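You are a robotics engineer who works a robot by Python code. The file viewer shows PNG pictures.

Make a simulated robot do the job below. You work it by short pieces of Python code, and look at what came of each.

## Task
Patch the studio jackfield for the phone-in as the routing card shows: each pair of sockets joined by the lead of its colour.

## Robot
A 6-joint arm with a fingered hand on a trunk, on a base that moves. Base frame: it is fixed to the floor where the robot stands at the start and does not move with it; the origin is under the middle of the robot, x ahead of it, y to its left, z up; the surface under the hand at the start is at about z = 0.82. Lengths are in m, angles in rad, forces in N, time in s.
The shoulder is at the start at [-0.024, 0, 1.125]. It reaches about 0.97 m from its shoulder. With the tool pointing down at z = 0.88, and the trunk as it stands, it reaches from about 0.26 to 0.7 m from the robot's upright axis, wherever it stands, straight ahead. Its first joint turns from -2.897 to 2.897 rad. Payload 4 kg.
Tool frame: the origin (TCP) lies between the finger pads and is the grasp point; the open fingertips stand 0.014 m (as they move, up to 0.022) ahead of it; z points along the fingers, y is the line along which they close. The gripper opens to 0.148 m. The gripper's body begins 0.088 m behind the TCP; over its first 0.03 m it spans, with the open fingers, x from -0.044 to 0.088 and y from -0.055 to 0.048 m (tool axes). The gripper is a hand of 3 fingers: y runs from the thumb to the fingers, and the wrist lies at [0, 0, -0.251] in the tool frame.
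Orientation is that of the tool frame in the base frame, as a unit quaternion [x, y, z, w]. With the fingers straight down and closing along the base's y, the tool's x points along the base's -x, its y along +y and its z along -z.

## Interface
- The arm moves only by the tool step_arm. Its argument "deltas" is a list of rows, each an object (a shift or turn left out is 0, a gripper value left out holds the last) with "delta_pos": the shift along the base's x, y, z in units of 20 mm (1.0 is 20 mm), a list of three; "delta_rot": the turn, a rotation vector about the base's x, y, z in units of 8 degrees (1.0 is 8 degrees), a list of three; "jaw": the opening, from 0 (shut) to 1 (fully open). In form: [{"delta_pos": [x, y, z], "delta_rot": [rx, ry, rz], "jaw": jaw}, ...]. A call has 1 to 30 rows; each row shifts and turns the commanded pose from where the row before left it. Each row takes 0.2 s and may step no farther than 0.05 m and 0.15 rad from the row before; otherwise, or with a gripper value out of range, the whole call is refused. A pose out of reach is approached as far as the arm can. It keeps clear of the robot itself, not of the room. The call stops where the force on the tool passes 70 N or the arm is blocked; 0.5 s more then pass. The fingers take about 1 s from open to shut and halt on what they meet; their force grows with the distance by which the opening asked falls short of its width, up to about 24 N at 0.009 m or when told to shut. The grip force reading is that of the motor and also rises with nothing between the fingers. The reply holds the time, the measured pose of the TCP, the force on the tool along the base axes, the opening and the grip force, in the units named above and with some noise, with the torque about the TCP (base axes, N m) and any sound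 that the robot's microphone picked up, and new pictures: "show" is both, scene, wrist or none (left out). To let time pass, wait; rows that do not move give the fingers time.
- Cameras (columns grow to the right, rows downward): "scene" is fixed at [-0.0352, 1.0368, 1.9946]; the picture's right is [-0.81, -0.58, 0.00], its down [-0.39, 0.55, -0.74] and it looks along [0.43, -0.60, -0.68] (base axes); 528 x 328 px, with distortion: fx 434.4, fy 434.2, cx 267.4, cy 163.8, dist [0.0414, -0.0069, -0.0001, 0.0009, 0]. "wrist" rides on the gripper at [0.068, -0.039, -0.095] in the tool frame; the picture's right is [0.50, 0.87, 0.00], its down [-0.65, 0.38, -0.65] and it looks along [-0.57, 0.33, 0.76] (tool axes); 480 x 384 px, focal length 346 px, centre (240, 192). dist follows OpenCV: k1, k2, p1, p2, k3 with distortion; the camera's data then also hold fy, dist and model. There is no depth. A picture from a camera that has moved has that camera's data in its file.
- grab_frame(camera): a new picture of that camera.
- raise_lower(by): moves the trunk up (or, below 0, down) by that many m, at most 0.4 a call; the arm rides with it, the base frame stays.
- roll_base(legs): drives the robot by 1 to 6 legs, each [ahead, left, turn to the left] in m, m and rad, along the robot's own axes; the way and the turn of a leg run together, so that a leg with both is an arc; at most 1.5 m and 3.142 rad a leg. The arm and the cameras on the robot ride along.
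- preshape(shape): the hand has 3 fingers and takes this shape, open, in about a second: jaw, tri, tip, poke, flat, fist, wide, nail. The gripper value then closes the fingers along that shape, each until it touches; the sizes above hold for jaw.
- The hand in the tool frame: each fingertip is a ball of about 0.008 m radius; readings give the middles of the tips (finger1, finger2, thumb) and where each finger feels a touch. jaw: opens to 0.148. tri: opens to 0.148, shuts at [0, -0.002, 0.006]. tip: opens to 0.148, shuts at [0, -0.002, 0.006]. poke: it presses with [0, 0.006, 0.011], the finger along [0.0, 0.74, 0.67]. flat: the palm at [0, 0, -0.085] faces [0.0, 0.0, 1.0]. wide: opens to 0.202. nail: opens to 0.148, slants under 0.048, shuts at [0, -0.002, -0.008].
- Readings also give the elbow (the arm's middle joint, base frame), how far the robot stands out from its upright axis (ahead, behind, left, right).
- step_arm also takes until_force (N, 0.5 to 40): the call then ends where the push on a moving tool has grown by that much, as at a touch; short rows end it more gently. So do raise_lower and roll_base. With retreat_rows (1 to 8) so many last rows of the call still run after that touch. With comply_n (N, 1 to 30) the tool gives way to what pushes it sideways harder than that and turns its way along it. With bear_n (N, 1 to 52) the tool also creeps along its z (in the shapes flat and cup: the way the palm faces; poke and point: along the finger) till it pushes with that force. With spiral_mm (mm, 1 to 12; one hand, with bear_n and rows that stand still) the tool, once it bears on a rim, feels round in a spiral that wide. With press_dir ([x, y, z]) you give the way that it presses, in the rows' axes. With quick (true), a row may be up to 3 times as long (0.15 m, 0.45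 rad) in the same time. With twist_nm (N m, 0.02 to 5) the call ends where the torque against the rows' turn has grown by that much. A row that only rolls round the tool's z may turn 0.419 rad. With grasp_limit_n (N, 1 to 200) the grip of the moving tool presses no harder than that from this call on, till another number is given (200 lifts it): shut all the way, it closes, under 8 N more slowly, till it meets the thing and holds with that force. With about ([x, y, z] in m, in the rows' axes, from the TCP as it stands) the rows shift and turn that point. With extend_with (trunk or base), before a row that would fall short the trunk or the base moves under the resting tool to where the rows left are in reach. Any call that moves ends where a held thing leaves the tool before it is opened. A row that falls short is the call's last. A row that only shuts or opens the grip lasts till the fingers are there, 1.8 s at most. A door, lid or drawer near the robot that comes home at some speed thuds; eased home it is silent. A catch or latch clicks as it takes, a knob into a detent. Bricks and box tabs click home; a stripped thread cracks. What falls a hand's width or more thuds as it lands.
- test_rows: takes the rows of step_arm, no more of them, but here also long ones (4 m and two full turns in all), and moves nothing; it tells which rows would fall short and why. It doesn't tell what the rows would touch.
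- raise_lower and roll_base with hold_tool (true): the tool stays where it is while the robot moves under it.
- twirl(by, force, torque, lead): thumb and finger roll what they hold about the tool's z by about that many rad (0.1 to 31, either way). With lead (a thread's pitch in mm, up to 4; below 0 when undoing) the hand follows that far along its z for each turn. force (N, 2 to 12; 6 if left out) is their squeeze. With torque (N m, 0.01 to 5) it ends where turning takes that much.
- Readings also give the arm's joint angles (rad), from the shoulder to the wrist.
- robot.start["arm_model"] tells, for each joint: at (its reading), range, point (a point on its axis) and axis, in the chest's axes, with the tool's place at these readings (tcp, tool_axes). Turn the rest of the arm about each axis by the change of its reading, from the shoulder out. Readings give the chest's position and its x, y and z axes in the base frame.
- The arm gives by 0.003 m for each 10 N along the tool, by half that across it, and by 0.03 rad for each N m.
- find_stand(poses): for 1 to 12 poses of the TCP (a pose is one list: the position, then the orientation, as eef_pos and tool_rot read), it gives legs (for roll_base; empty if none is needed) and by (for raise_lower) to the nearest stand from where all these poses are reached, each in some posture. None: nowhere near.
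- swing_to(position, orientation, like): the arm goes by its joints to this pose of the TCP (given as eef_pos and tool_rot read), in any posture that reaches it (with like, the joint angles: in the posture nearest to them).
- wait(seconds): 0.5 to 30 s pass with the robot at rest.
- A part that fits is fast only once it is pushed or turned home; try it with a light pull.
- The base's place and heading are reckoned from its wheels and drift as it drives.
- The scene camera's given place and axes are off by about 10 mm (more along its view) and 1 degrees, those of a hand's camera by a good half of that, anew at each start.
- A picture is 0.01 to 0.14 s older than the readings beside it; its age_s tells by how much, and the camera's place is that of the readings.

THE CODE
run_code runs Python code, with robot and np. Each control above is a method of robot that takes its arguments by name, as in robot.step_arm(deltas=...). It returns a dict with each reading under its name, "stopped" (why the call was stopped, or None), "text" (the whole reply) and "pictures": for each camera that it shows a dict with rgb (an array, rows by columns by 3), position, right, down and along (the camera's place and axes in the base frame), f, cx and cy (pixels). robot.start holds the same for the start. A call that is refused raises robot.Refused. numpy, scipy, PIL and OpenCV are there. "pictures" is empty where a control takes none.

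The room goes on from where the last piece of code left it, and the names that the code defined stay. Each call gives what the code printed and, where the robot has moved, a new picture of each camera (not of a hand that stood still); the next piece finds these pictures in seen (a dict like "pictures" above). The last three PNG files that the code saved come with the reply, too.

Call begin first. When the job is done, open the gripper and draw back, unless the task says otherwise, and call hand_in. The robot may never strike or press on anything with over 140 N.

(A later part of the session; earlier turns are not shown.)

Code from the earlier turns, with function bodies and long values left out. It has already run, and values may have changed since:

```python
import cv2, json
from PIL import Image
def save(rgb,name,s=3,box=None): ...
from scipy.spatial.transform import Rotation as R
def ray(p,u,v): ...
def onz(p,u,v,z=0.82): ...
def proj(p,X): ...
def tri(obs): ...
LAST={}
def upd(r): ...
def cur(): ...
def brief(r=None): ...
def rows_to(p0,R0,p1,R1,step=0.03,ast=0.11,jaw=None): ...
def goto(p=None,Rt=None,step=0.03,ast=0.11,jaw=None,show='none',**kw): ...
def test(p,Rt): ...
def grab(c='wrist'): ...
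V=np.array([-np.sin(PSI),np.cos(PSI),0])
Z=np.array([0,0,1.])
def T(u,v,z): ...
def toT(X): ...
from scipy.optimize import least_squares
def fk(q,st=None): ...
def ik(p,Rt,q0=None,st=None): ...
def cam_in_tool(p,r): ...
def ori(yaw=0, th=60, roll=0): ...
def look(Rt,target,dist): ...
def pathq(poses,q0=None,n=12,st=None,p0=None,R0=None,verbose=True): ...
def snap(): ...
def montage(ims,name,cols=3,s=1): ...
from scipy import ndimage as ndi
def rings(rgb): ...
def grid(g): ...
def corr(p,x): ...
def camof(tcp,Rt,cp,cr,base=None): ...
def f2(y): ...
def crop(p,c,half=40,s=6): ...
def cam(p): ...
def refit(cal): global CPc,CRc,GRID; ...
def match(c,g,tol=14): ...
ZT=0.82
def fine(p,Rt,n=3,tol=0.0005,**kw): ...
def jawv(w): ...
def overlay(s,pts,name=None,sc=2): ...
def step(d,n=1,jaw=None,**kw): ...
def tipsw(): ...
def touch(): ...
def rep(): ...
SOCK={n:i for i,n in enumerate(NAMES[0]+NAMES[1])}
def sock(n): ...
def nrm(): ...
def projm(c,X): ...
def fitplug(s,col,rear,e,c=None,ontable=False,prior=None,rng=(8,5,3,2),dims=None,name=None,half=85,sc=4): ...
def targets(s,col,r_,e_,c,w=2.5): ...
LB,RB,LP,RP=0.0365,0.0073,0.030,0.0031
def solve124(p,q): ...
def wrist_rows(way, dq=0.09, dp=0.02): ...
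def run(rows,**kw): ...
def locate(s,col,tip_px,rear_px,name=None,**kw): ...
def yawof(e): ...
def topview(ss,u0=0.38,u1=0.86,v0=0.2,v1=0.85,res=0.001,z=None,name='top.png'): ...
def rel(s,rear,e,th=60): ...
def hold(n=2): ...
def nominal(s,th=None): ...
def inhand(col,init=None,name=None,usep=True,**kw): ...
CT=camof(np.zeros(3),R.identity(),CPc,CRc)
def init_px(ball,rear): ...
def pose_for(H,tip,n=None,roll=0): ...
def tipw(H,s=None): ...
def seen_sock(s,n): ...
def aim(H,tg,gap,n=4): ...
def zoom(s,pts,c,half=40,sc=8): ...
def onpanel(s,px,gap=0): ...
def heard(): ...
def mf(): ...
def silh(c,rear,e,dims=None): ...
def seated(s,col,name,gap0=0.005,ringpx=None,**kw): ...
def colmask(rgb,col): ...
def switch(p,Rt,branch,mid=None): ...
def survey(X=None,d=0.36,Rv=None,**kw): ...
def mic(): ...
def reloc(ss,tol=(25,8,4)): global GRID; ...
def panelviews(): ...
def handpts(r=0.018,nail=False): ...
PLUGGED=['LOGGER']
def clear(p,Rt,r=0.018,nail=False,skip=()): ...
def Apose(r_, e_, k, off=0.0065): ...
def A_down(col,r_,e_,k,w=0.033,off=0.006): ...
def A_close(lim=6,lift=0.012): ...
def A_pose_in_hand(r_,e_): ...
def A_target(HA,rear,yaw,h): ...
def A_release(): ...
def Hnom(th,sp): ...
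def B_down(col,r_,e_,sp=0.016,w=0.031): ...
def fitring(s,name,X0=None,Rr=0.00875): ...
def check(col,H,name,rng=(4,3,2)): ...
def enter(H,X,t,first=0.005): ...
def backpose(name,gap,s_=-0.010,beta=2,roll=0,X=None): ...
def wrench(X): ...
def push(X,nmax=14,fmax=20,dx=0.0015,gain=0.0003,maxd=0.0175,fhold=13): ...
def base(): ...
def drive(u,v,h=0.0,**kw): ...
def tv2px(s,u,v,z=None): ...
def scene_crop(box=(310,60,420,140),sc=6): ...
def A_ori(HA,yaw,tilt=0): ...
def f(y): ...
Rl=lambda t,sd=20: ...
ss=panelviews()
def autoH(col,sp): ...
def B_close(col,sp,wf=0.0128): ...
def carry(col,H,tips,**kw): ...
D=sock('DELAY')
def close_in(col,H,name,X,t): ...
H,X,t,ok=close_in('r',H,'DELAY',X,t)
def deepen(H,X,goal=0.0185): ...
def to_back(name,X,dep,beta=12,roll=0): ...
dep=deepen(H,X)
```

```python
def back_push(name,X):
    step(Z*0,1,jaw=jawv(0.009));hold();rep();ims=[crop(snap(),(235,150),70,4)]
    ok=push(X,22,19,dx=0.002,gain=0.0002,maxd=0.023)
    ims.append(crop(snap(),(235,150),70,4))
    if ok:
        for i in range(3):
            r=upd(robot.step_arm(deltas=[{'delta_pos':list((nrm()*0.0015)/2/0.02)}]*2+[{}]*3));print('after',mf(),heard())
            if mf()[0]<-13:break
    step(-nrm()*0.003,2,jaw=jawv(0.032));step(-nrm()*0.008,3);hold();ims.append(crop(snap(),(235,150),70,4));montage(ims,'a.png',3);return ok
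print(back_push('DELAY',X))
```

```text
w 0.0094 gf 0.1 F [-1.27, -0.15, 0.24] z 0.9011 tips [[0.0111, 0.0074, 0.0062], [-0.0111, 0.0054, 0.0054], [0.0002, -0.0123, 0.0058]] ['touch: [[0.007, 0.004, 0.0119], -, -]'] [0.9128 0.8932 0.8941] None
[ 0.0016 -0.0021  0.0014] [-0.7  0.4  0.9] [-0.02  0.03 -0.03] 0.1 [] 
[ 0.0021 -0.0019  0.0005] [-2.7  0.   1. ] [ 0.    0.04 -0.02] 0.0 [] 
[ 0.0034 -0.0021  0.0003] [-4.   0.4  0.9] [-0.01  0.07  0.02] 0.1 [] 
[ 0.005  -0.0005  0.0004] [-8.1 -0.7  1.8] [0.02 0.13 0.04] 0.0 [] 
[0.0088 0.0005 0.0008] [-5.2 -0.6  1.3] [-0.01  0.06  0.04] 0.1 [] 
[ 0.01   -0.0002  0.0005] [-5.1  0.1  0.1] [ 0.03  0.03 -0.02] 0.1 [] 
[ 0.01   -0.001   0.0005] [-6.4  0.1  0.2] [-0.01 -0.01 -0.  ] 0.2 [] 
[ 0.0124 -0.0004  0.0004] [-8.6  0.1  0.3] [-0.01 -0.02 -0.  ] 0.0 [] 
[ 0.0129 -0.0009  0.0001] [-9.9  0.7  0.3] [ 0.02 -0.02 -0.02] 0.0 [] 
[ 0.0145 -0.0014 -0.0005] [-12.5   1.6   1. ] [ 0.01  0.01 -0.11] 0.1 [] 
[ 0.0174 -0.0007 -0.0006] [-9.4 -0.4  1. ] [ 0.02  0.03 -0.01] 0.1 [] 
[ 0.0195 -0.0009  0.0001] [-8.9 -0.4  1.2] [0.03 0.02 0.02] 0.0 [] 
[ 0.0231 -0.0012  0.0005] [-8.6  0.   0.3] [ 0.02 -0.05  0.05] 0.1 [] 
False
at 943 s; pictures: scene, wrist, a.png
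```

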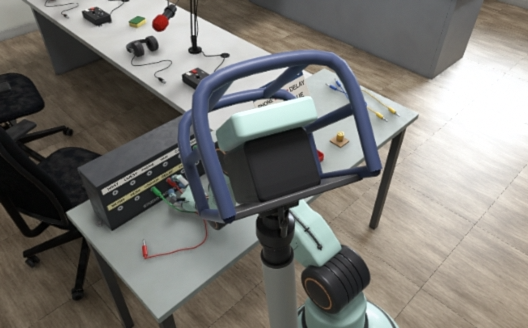

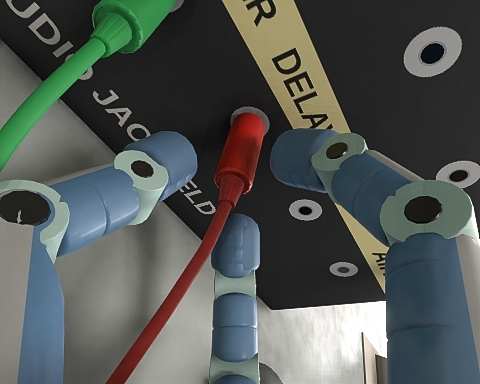

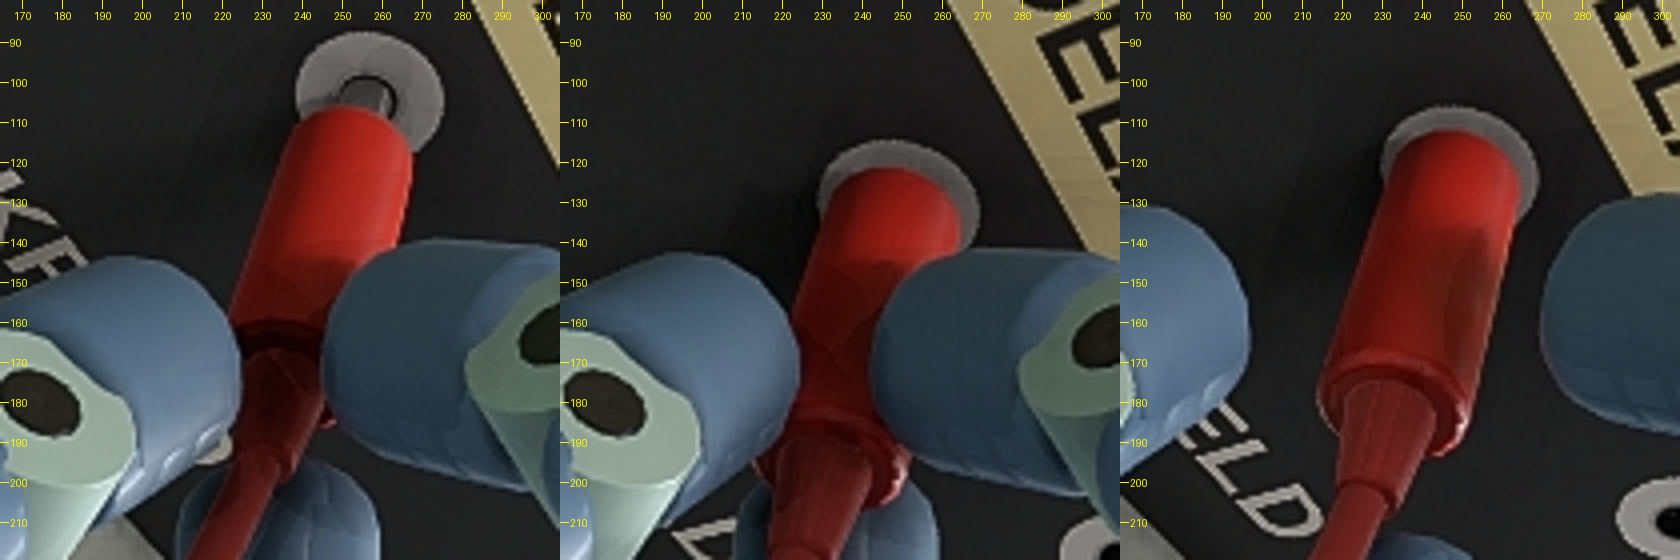

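```python
def back_push(name,X,gap,beta=8,roll=0,s_=-0.0135):
    pT,R9=backpose(name,gap,s_,beta,roll,X);print(clear(pT,R9,0.022,skip=[name]))
    goto(pT,R9,step=0.004,ast=0.05,until_force=4);fine(pT,R9,until_force=4)
    step(Z*0,1,jaw=jawv(0.002),grasp_limit_n=7);hold();rep();ims=[crop(snap(),(235,150),70,4)]
    ok=push(X,22,19,dx=0.002,gain=0.0002,maxd=gap+0.013)
    if ok:
        for i in range(3):
            r=upd(robot.step_arm(deltas=[{'delta_pos':list((nrm()*0.0015)/2/0.02)}]*2+[{}]*3));print('after',mf(),heard())
            if mf()[0]<-12:break
    ims.append(crop(snap(),(235,150),70,4))
    step(-nrm()*0.003,2,jaw=jawv(0.032),grasp_limit_n=200);step(-nrm()*0.008,3);hold();ims.append(crop(snap(),(235,150),70,4));montage(ims,'a.png',3);return ok
print(back_push('DELAY',X,0.004))
```

```text
{'mic': 60, 'panel': 42, 'table': 41, 'LOGGER': 24, 'TAPE': 116}
w 0.0 gf 5.0 F [-3.39, 0.36, 0.3] z 0.9007 tips [[0.0066, 0.004, 0.006], [-0.0083, 0.0038, 0.0067], [-0.0003, -0.0103, 0.0061]] ['touch: [[0.003, -0.0002, 0.0098], [-0.0016, 0.0004, 0.0109], [0.0012, -0.0039, 0.0095]]'] [0.9075 0.8945 0.8945] None
[-0.     -0.0003  0.0014] [-5.8 -0.1  0.3] [-0.03  0.01 -0.01] 5.2 [] 
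[0.0008 0.     0.0013] [-8.8 -0.3 -0. ] [0.01 0.02 0.04] 5.0 [] 
[0.0021 0.0008 0.0009] [-8.5 -0.7 -0. ] [ 0.01 -0.01  0.07] 5.4 ['heard: snap'] 
after [-11.7805  -0.201    0.45  ] []
after [-14.6834  -1.2684   0.44  ] []
True
at 957 s; pictures: scene, wrist, a.png
```

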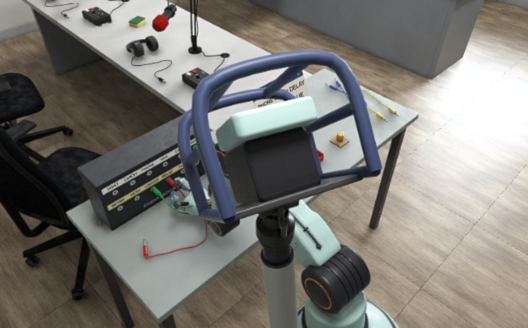

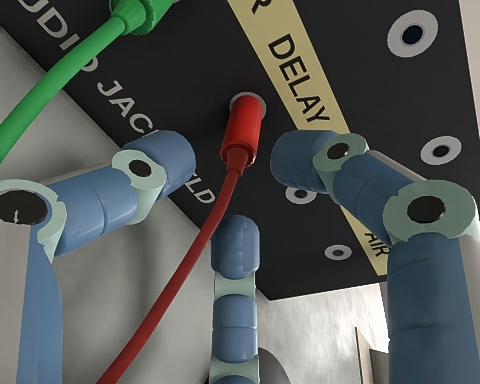

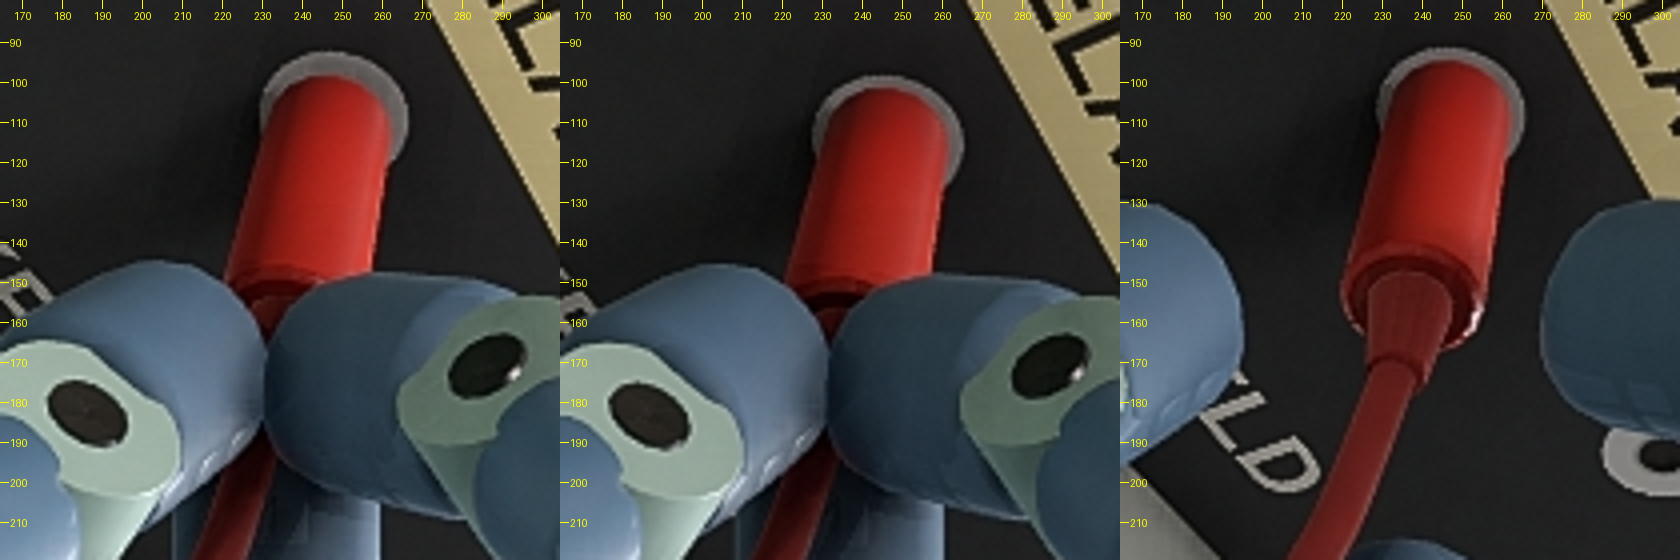

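```python
PLUGGED.append('DELAY')
def leave(th=62):
    step(Z*0.03-nrm()*0.01,6,until_force=4)
    p=cur()[0];goto(p+Z*0.04-nrm()*0.02,ori(0,th),step=0.012,ast=0.08,until_force=5)
leave()
def surveyN(X,d=0.3,yaw=25,th=55):
    Rv=ori(yaw,th);p=look(Rv,X,d);p[2]=max(p[2],0.96);ok,_=pathq([(p,Rv)]);assert ok
    goto(p,Rv,jaw=1.0 if cur()[0][0]<0.7 else None);step(Z*0,1,jaw=1.0);hold(2);return snap()
s=surveyN(T(0.64,0.66,ZT),0.33,10,52);topview([s],v0=0.35,v1=0.85,res=0.0007)
```

```text
[0.5411 0.7639 0.9691] q [-0.68  0.4   0.    2.28  0.74 -0.66  0.67] min|q6| 0.66 margin 0.26 err 0.0000 jump 0.08
at 966 s; pictures: scene, wrist, top.png
```

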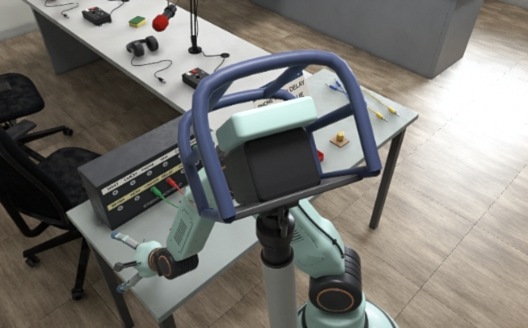

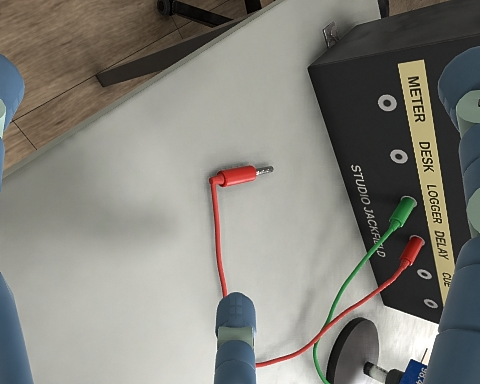

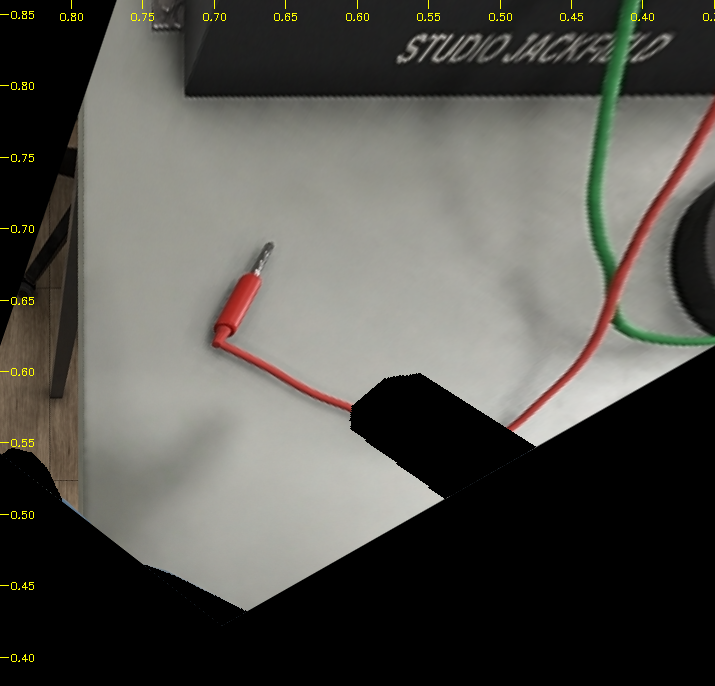

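```python
rR,eR,info=locate(s,'r',(272,168.5),(220.5,178.5),half=50,sc=5)
TH=52
step(Z*0,1,jaw=jawv(0.031))
Rg=ori(yawof(eR),TH);print(pathq([(rR+Z*0.1,Rg),(rR+Z*0.01,Rg)]))
rR,eR=B_down('r',rR,eR,0.022)
```

```text
rear [0.6269 0.6956 0.8273] yaw -28.3 len 0.0674 57 0.29
[0.6269 0.6956 0.9273] q [-0.63  0.67  0.    1.86  1.52 -0.85  0.38] min|q6| 0.67 margin 0.31 err 0.0000 jump 0.08
[0.6269 0.6956 0.8373] q [-0.62  0.88  0.    1.79  1.39 -0.86  0.57] min|q6| 0.85 margin 0.71 err 0.0000 jump 0.02
(np.True_, array([-0.6197,  0.8773,  0.    ,  1.7938,  1.3865, -0.8611,  0.5707]))
[0.6258 0.6955 0.8273] -28.04514341404623 53 0.58
w 0.0307 gf 0.0 F [-0.2, 0.7, 0.4] z 0.8416 tips [[0.02, 0.0125, 0.0059], [-0.0196, 0.012, 0.0062], [-0.0004, -0.0227, 0.0052]] ['touch: [-, -, [-0.0053, -0.0249, 0.0154]]'] [0.8566 0.8291 0.8292] stopped in row 7: the force on the tool changed by as much as was asked; the commanded pose now lies on the row's line, as far along as the tool got
at 977 s; pictures: scene, wrist, a.png
```

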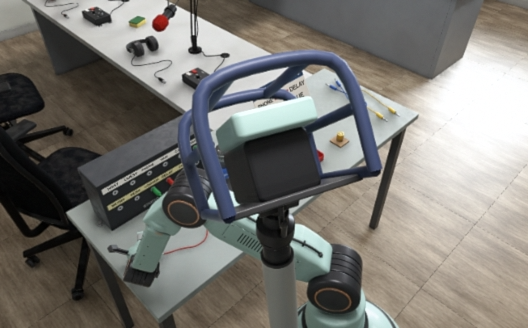

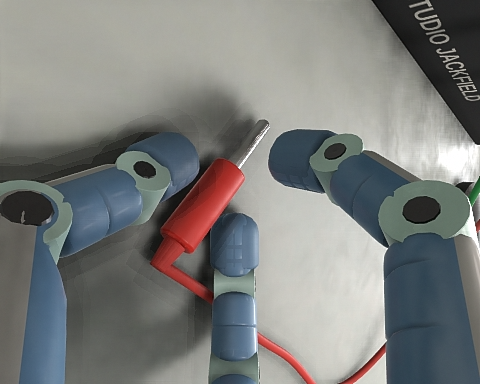

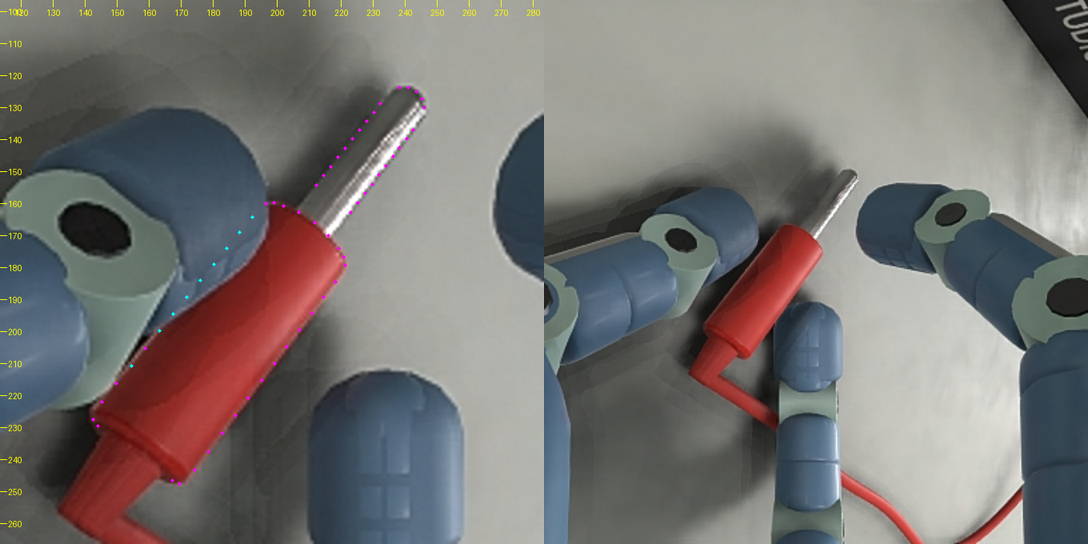

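```python
H=B_close('r',0.022)
```

```text
w 0.0163 gf 0.9 F [-0.53, 1.32, 5.11] z 0.838 tips [[0.0119, 0.0061, 0.0046], [-0.0134, 0.0108, 0.006], [0.0001, -0.0144, 0.0051]] ['touch: [-, [-0.0095, 0.0044, 0.0052], [-0.0039, -0.0129, 0.0094]]'] [0.8458 0.8294 0.8293] None
w 0.0152 gf 3.2 F [-0.05, 0.21, -0.19] z 0.8482 tips [[0.0095, 0.0065, 0.0038], [-0.012, 0.0089, 0.0065], [-0.0002, -0.0146, 0.0062]] ['touch: [-, [-0.0103, 0.0033, 0.0057], [-0.0035, -0.01, 0.0052]]'] [0.8549 0.8395 0.8385] None
tips(s,lat,up) [[30.7, -1.7, 16.8], [21.3, -13.5, 0.9], [21.9, 12.8, 0.9]] pitch -0.1 yaw 3.9 tip [ 0.0456  0.0033 -0.0103] n 42 0.48 gf 3.1 w 0.0152
at 988 s; pictures: scene, wrist, a.png
```

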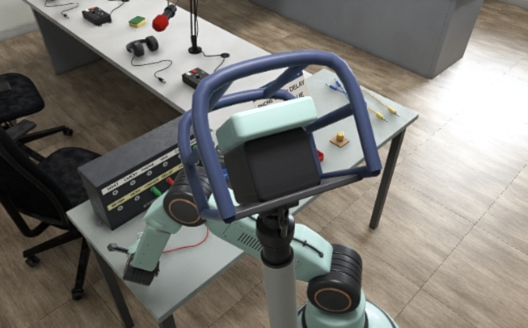

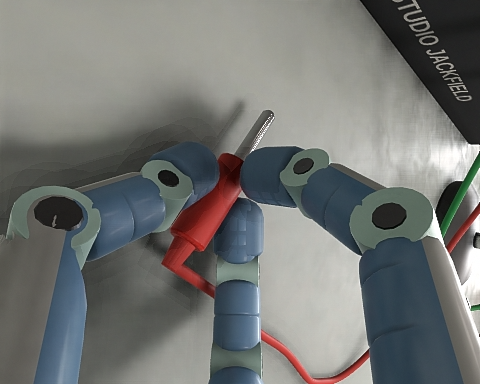

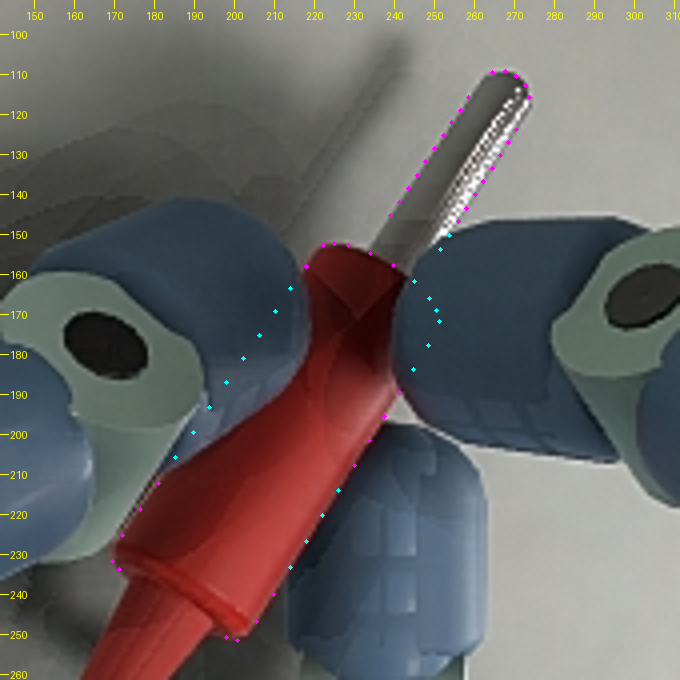

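```python
D=sock('PHONE')
H=carry('r',H,[(T(0.70,0.65,0.87),-18,0),(T(0.735,0.60,0.93),-5,0),(D-nrm()*0.03,0,0),(D-nrm()*0.009,0,0)])
H,X,t,s=check('r',H,'PHONE')
```

```text
{'mic': 263, 'panel': 115, 'table': 40, 'LOGGER': 123, 'TAPE': 310, 'DELAY': 180}
tips(s,lat,up) [[30.8, -0.7, 17.9], [20.5, -12.6, 1.7], [21.5, 13.1, 1.7]] pitch -0.1 yaw 2.1 tip [ 0.0457  0.0019 -0.0113] n 41 0.4 gf 3.1 w 0.0152
{'mic': 214, 'panel': 81, 'table': 102, 'LOGGER': 64, 'TAPE': 226, 'DELAY': 113}
tips(s,lat,up) [[30.9, -0.8, 17.3], [20.3, -11.8, 1.7], [21.7, 13.4, 1.7]] pitch 0.7 yaw 3.1 tip [ 0.0457  0.0027 -0.0103] n 42 0.39 gf 2.8 w 0.0151
{'mic': 149, 'panel': 52, 'table': 147, 'LOGGER': 64, 'TAPE': 153, 'DELAY': 79}
tips(s,lat,up) [[31.0, -0.9, 17.2], [20.2, -11.9, 1.7], [21.6, 13.3, 1.7]] pitch 1.3 yaw 2.9 tip [ 0.0458  0.0027 -0.0098] n 39 0.45 gf 3.2 w 0.0151
{'mic': 149, 'panel': 31, 'table': 147, 'LOGGER': 60, 'TAPE': 146, 'DELAY': 74}
tips(s,lat,up) [[31.5, -0.6, 16.7], [20.1, -11.6, 1.5], [21.9, 13.6, 1.5]] pitch 2.9 yaw 4.1 tip [ 0.0456  0.0037 -0.0083] n 38 0.53 gf 3.0 w 0.0151
tips(s,lat,up) [[31.6, -0.6, 16.7], [20.1, -11.6, 1.5], [22.0, 13.6, 1.5]] pitch 3.0 yaw 4.1 tip [ 0.0456  0.0037 -0.0083] n 37 0.52 gf 3.5 w 0.0151
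ring [-0.     -0.0022 -0.0024] 48 0.04 tip-ring [-0.0106  0.0026  0.0053] dir [-0.0005  0.019   0.0246] F [-0.1809  0.0506 -0.75  ]
at 1005 s; pictures: scene, wrist, a.png
```

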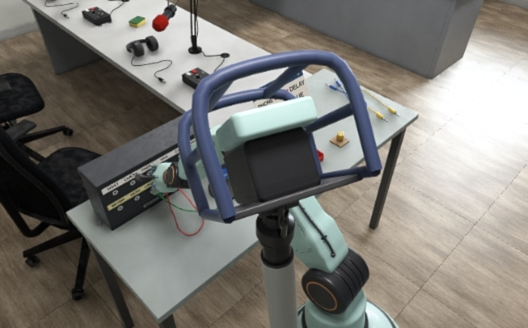

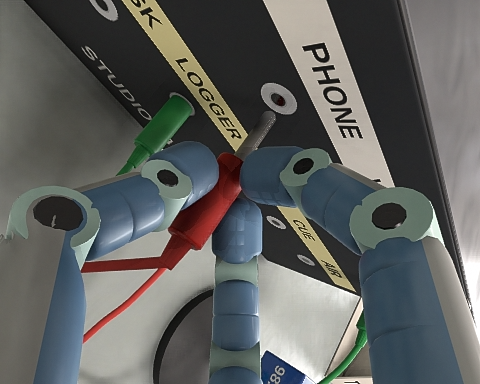

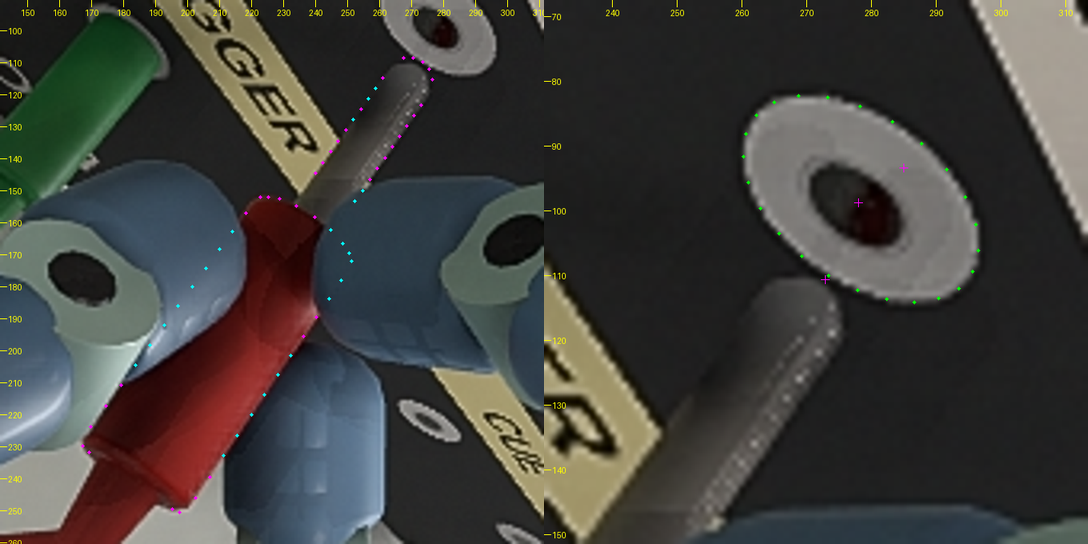

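```python
def fitpanel(s,name,Rr=None,free_r=False):
    Rr=Rr or RR;c=cam(s);a=np.cross(Z,nrm());g=cv2.GaussianBlur(s['rgb'].astype(np.float32).min(2),(0,0),0.6);fm=ndi.binary_dilation(colmask(s['rgb'],'f'),iterations=2).astype(np.float32)
    an=np.radians(np.arange(0,360,10));D=np.cos(an)[:,None]*a+np.sin(an)[:,None]*Z
    samp=lambda A,uv:ndi.map_coordinates(A,[uv[...,1],uv[...,0]],order=1,mode='nearest')
    Xs=np.array([sock(n) for n in SOCK if n not in PLUGGED or n==name]);uv=projm(c,Xs);vis=(uv[:,0]>5)&(uv[:,0]<475)&(uv[:,1]>5)&(uv[:,1]<379)&((Xs-c['position'])@c['along']>0.05);Xs=Xs[vis]
    wt=np.repeat([1.0 if np.allclose(x,sock(name)) else 0.4 for x in Xs],len(an))
    y=np.zeros(4)
    if name not in PLUGGED:y[:3]=(fitring(s,name)[0]-sock(name))*1000
    P=lambda y:projm(c,(Xs[:,None]+y[:3]*1e-3+D[None]*(Rr+y[3]*1e-3)).reshape(-1,3))
    for w in(5,3,1.6):
        uv=P(y);n=P(y+[0,0,0,.1])-uv;u3=uv.reshape(len(Xs),-1,2);t_=(np.roll(u3,-1,1)-np.roll(u3,1,1)).reshape(-1,2);nn=np.c_[t_[:,1],-t_[:,0]];nn*=np.sign((nn*n).sum(1))[:,None];n=nn/np.linalg.norm(nn,axis=1)[:,None]
        t=np.arange(-w,w+.01,.1);Q=uv[:,None]+t[None,:,None]*n[:,None]
        sc=(samp(g,Q-.8*n[:,None])-samp(g,Q+.8*n[:,None]))*(samp(g,Q+2*n[:,None])<65);j=sc.argmax(1);i=np.arange(len(j));tg=Q[i,j]
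        ok=(sc[i,j]>25)&(j>0)&(j<len(t)-1)&(samp(fm,tg)<.5)&(tg[:,0]>1)&(tg[:,0]<478)&(tg[:,1]>1)&(tg[:,1]<382)
        so=least_squares(lambda y:np.r_[(((P(y)-tg)*n).sum(1)*wt)[ok],y[3]/(1 if free_r else 0.001),y[:3]/30],y,loss='cauchy',f_scale=0.4);y=so.x
    return sock(name)+y[:3]*1e-3,int(ok.sum()),float(np.median(np.abs(so.fun[:-4]))),y,P(y)[ok]
RR=0.00875
for s_ in ss:print(fitpanel(s_,'PHONE',free_r=True)[1:4])
for fr in(True,False):
    o=fitpanel(s,'PHONE',free_r=fr);print(toT(o[0]-sock('PHONE')),o[1:4])
```

```text
(324, 0.04244996625708275, array([-0.0771, -0.1383,  0.0415,  0.4213]))
(324, 0.04022705989728877, array([-0.2971,  0.0737, -0.1136,  0.4343]))
[-0.0016 -0.0009 -0.0006] (108, 0.07838787238365538, array([-1.7475, -0.5846, -0.5752,  0.4507]))
[-0.0021 -0.0001 -0.0001] (106, 0.15552819928840012, array([-2.094 ,  0.2835, -0.055 ,  0.    ]))
at 1005 s; pictures: none, as the robot has not moved
```

```python
RR=0.00918
def check(col,H,name,rng=(3,2,1.5)):
    H,im,s=inhand(col,H,rng=rng);X,n,rm,y,uv=fitpanel(s,name);t,e=tipw(H,s)
    print('ring',toT(X-sock(name)),n,round(rm,2),'tip-ring',toT(t-X),'dir',toT(e-nrm()),'F',mf())
    cc=proj(cam(s),t);z=zoom(s,[X,t,t+e*((X-t)@nrm())],cc,42,8);x0,y0=int(cc[0]-42),int(cc[1]-42)
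    for p_ in uv:cv2.circle(z,(int((p_[0]-x0+.5)*8),int((p_[1]-y0+.5)*8)),2,(0,255,0),-1)
    montage([im,z],'a.png',2,0.7)
    return H,X,t,s
H=init_px((269.0,116.8),(184.5,238.5))
H,X,t,s=check('r',H,'PHONE',rng=(1.5,1.2))
```

```text
len 0.06691359067077893
tips(s,lat,up) [[29.7, -2.0, 17.9], [20.7, -13.0, 1.7], [20.7, 12.2, 1.7]] pitch -3.2 yaw -0.3 tip [ 0.0458  0.     -0.0133] n 36 0.29 gf 2.6 w 0.0151
ring [-0.0017 -0.0009 -0.0005] 108 0.06 tip-ring [-0.009  -0.0027 -0.0015] dir [-0.0052 -0.0629 -0.0794] F [-0.0075 -0.3765 -0.04  ]
at 1005 s; pictures: scene, wrist, a.png
```

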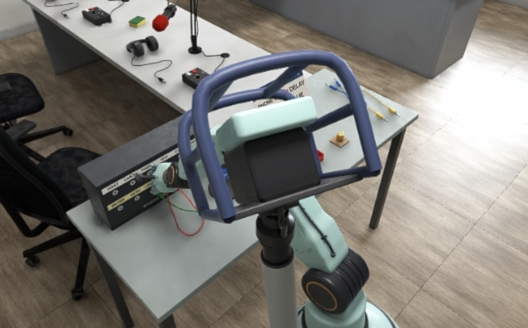

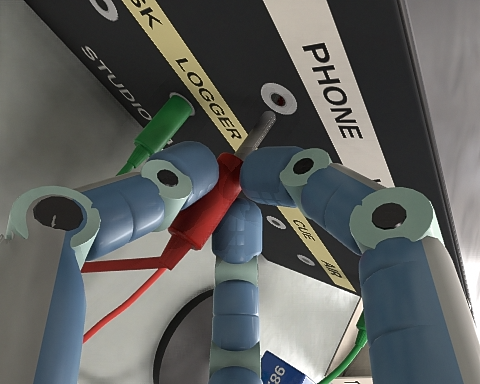

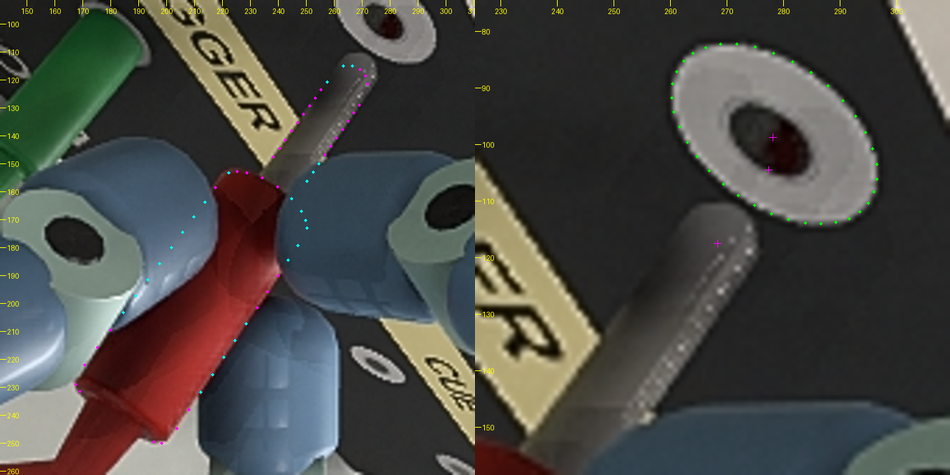

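```python
def init_px(ball,rear):
    tips=np.array(LAST['fingertips']);mid=(tips[1]+tips[2])/2;lat=tips[2]-tips[1];lat/=np.linalg.norm(lat)
    (o,d1),(o,d2)=ray(CT,*ball),ray(CT,*rear)
    def f(y):
        b,r=o+d1*y[0],o+d2*y[1];e=(b-r)/np.linalg.norm(b-r);d=mid-r;d=d-(d@e)*e
        return [np.linalg.norm(b-r)-(LB+LP-RP),d@lat]
    y=least_squares(f,[0.155,0.125]).x;b,r=o+d1*y[0],o+d2*y[1];return r,(b-r)/np.linalg.norm(b-r)
H=init_px((269.0,116.8),(184.5,238.5))
H,X,t,s=check('r',H,'PHONE',rng=(1.5,1.2))
```

```text
tips(s,lat,up) [[31.2, -0.8, 17.0], [20.3, -11.8, 1.6], [21.7, 13.3, 1.6]] pitch 1.8 yaw 3.2 tip [ 0.0457  0.0029 -0.0093] n 39 0.34 gf 3.5 w 0.0151
ring [-0.0017 -0.0008 -0.0005] 108 0.06 tip-ring [-0.0089  0.0004  0.0024] dir [-0.      0.0024  0.0038] F [-0.1976  0.1492 -0.22  ]
at 1006 s; pictures: scene, wrist, a.png
```

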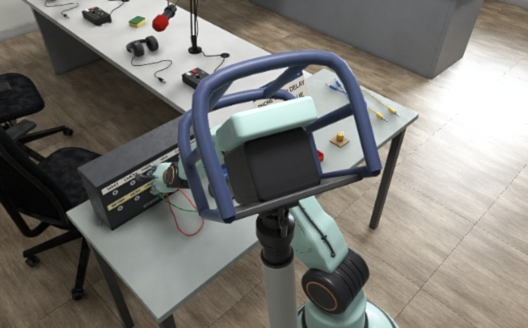

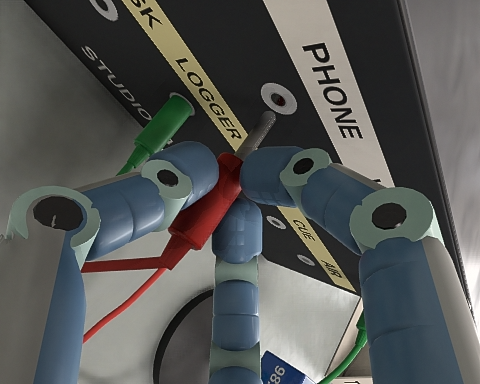

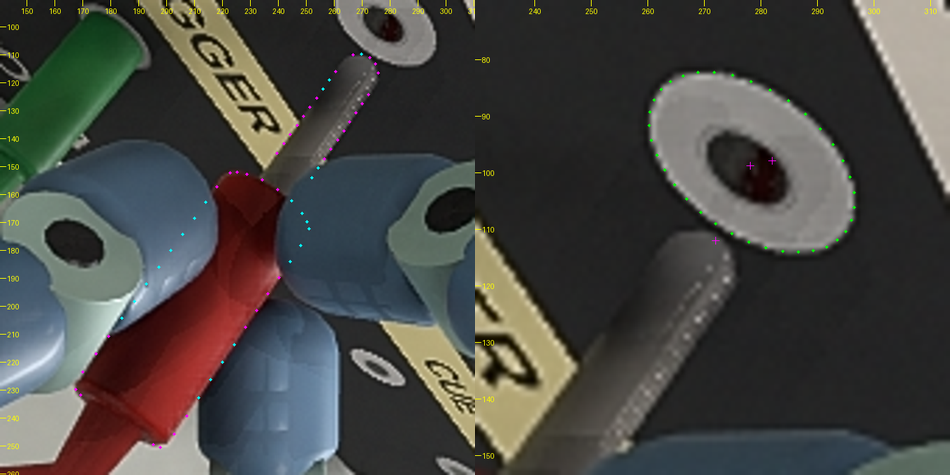

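```python
def close_in(col,H,name,X,t):
    for i in range(4):
        d=X-nrm()*0.004-t
        if i and np.hypot(d@V,d[2])<0.0009:return H,X,t,True
        step(d,max(2,int(np.linalg.norm(d)/0.002)),until_force=2);hold()
        H,X,t,s=check(col,H,name,rng=(1.8,1.2))
    d=X-t;return H,X,t,np.hypot(d@V,d[2])<0.0012
def enter(H,X,t,first=0.005):
    d=X-t;d=d+nrm()*first
    lat=d-(d@nrm())*nrm()
    step(lat*0.5+nrm()*0.001,1)
    step(nrm()*(d@nrm()-0.001),int((d@nrm())/0.001),until_force=2.2);st=LAST['stopped'];hold()
    s=snap();dep=(tipw(H,s)[0]-X);print('depth',toT(dep),mf(),'gf',LAST['grip_force'],'TOUCH' if st else '');ims=[crop(s,(245,150),70,4)]
    dep=dep@nrm()
    if dep>0.003:dep=deepen(H,X);ims.append(crop(snap(),(245,150),70,4))
    montage(ims,'b.png',2,0.8);return dep
H,X,t,ok=close_in('r',H,'PHONE',X,t)
if ok:dep=enter(H,X,t)
```

```text
tips(s,lat,up) [[31.1, -0.8, 17.2], [20.2, -11.8, 1.7], [21.6, 13.3, 1.7]] pitch 1.4 yaw 3.0 tip [ 0.0458  0.0026 -0.0097] n 37 0.28 gf 3.4 w 0.0151
ring [-0.0008  0.0006 -0.0001] 134 0.04 tip-ring [-0.0043 -0.0006 -0.0006] dir [-0.     -0.0018 -0.0015] F [ 0.1659  0.0989 -0.51  ]
depth [ 0.0055 -0.0026 -0.0033] [-0.0348  0.1463 -0.18  ] gf 3.6 
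depth [ 0.0119 -0.0012 -0.0006] [-3.1438  0.2408  0.3   ] gf 3.6 
depth [ 0.0154 -0.0007  0.0001] [0.2201 0.9802 2.22  ] gf 4.0 TOUCH
at 1016 s; pictures: scene, wrist, a.png, b.png
```

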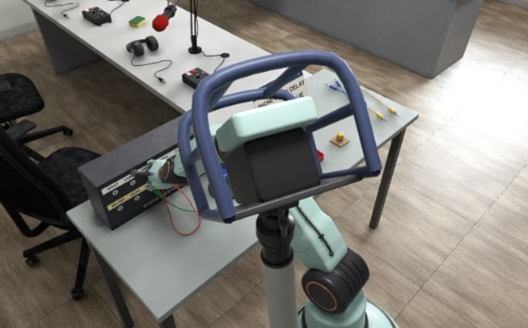

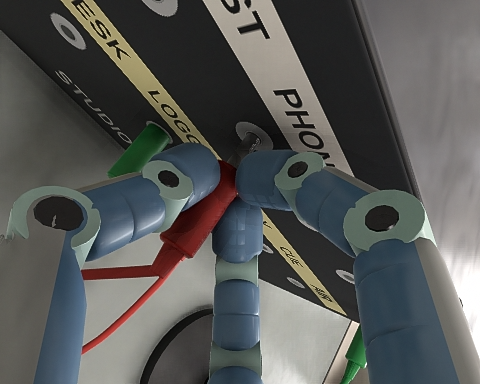

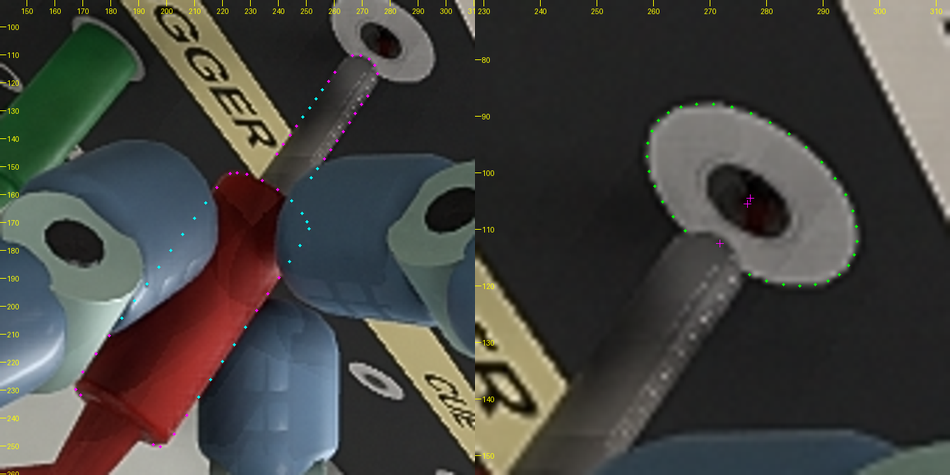

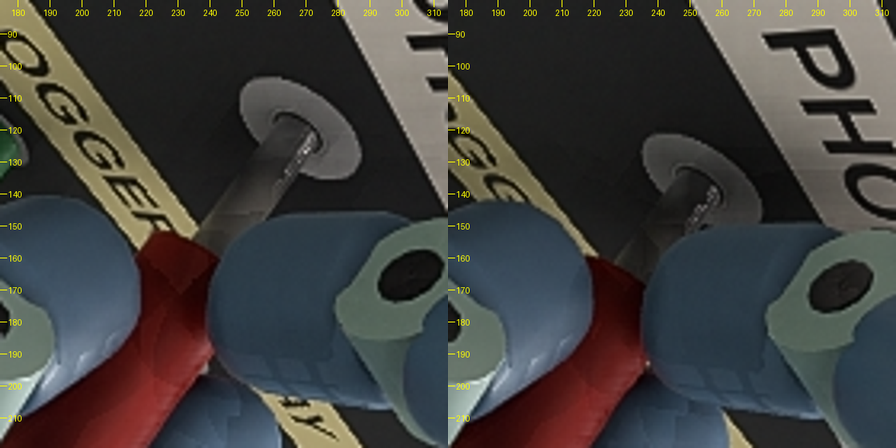

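```python
step(Z*0.0008,1);hold();print(mf())
step(nrm()*0.002,2,until_force=4);hold();print(mf(),LAST['stopped'])
step(Z*0,1,jaw=jawv(0.03));hold(3);s=snap()
PLUGGED.append('PHONE');X2=fitpanel(s,'PHONE')[0];print(toT(X2-sock('PHONE')))
a=seated(s,'r','PHONE',0.016,proj(cam(s),X2));Image.fromarray(a[2]).save('a.png')
```

```text
[0.4222 1.0447 1.86  ]
[-2.2606  0.9576  0.95  ] None
[-0.0018  0.0015 -0.0005]
PHONE gap 20.6 mm yaw -3.3 pitch -3.1 36 0.4 ring [-0.     -0.0005 -0.0032]
at 1021 s; pictures: scene, wrist, a.png
```

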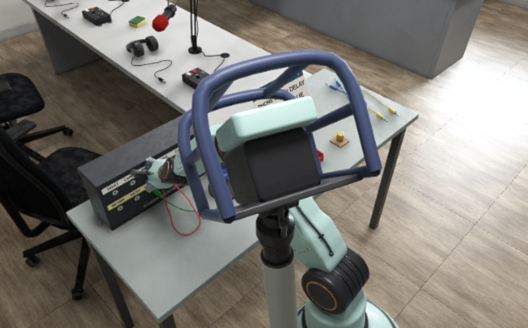

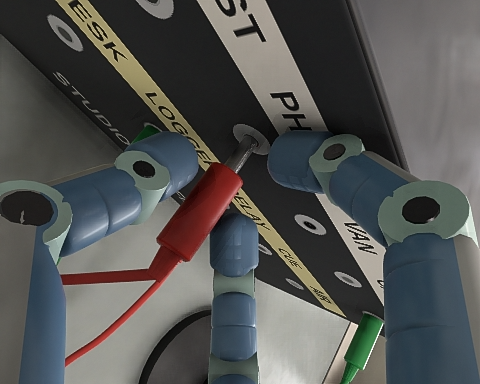

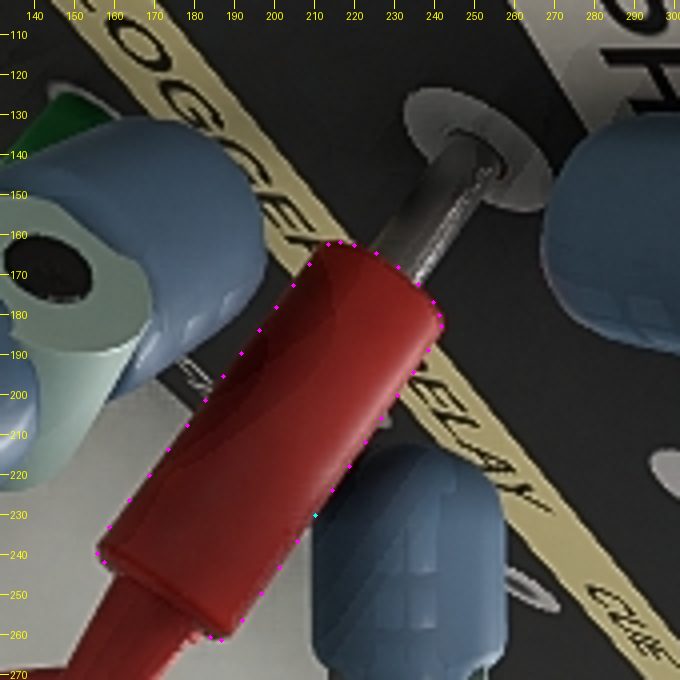

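```python
Xp=sock('PHONE')+T(-0.001,0.0003,-0.0004)
step(-nrm()*0.02-Z*0.003,5,until_force=3)
print(back_push('PHONE',Xp,0.019,beta=6))
```

```text
{'mic': 142, 'panel': 59, 'table': 113, 'LOGGER': 53, 'TAPE': 146, 'DELAY': 57}
w 0.0 gf 4.7 F [-2.03, 0.4, -0.07] z 0.975 tips [[0.0056, 0.0034, 0.0071], [-0.0089, 0.0058, 0.007], [-0.0001, -0.0073, 0.007]] ['touch: [[0.0012, 0.0035, 0.0091], [-0.0054, 0.0021, 0.0102], [-0.0008, -0.0014, 0.0086]]'] [0.9808 0.9695 0.9705] None
[ 0.001  -0.0001  0.0006] [-4.2  0.3 -0. ] [ 0.01  0.01 -0.03] 4.9 [] 
[ 0.0016 -0.0001 -0.0005] [-3.2 -0.3  0.5] [-0.01  0.05  0.03] 4.7 [] 
[0.0044 0.0011 0.0002] [-3.2  0.1  0.3] [-0.02  0.07  0.02] 4.6 [] 
[ 0.0042 -0.      0.0006] [-5.2  0.7  0.6] [ 0.01  0.04 -0.06] 4.9 [] 
[0.0065 0.0004 0.001 ] [-8.1  0.2  0.4] [ 0.03  0.03 -0.03] 5.0 [] 
[0.0083 0.0012 0.0004] [-11.4   0.3   1.3] [-0.04  0.11 -0.01] 6.8 [] 
[0.0087 0.0017 0.0018] [-12.9   0.3   0.6] [-0.03  0.03 -0.02] 7.0 [] 
[0.0116 0.0018 0.0016] [-11.1   1.3   1.2] [ 0.01  0.09 -0.07] 7.2 [] 
[0.0138 0.0006 0.0011] [-10.1   0.4   1. ] [-0.03  0.08 -0.06] 6.8 [] 
[0.0162 0.0011 0.0029] [-9.6  0.8  0.5] [-0.01  0.04 -0.05] 6.2 [] 
[0.0182 0.0006 0.0023] [-9.4  0.2  0.6] [-0.01  0.06 -0.  ] 6.6 ['heard: snap'] 
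after [-10.8362   0.3334   0.67  ] []
after [-15.174   -0.0429  -0.02  ] []
True
at 1047 s; pictures: scene, wrist, a.png
```

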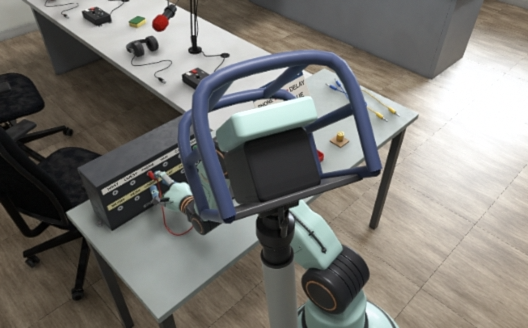

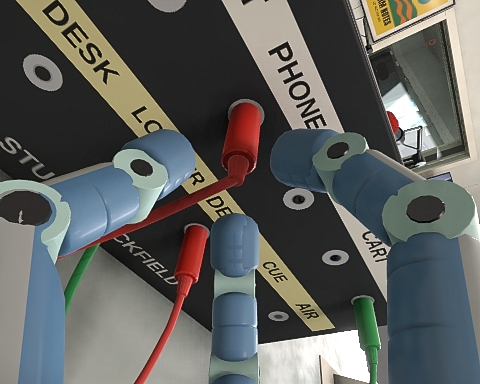

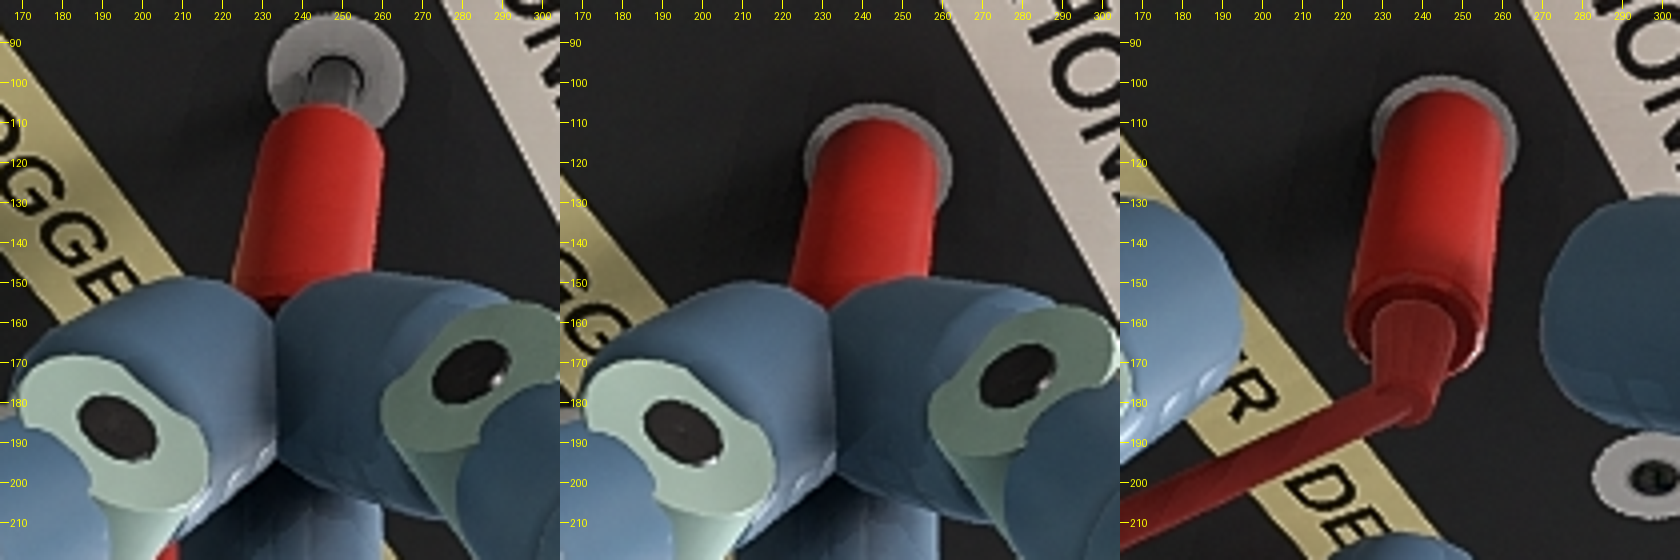

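```python
leave()
goto(T(0.60,0.55,1.12),ori(0,62),jaw=1.0)
switch(T(0.56,0.5,1.15),ori(0,12),+1)
Rv=ori(0,15,-100);goto(look(Rv,T(0.72,0.5,0.88),0.42),Rv);hold();sO=snap();save(sO['rgb'],'a.png',2)
goto(T(0.56,0.5,1.15),ori(0,12,-60))
drive(0.06,0.40);drive(0.08,-0.42)
Rv=ori(0,0,-90);s=survey(T(0.68,-0.52,ZT),0.36,Rv);topview([s],u0=0.42,u1=0.92,v0=-0.68,v1=-0.33,res=0.0005)
```

```text
switch to [-0.01  0.09  0.    1.72  0.    1.    1.04] 17 every row is in reach
[-0.016, 0.093, 0.0, 1.714, -0.01, 0.991, 1.054]
base (array([0.0573, 0.4036]), 0.007000000000000006) None []
base (array([ 0.0829, -0.4123]), 0.014000000000000012) None []
at 1075 s; pictures: scene, wrist, a.png, top.png
```

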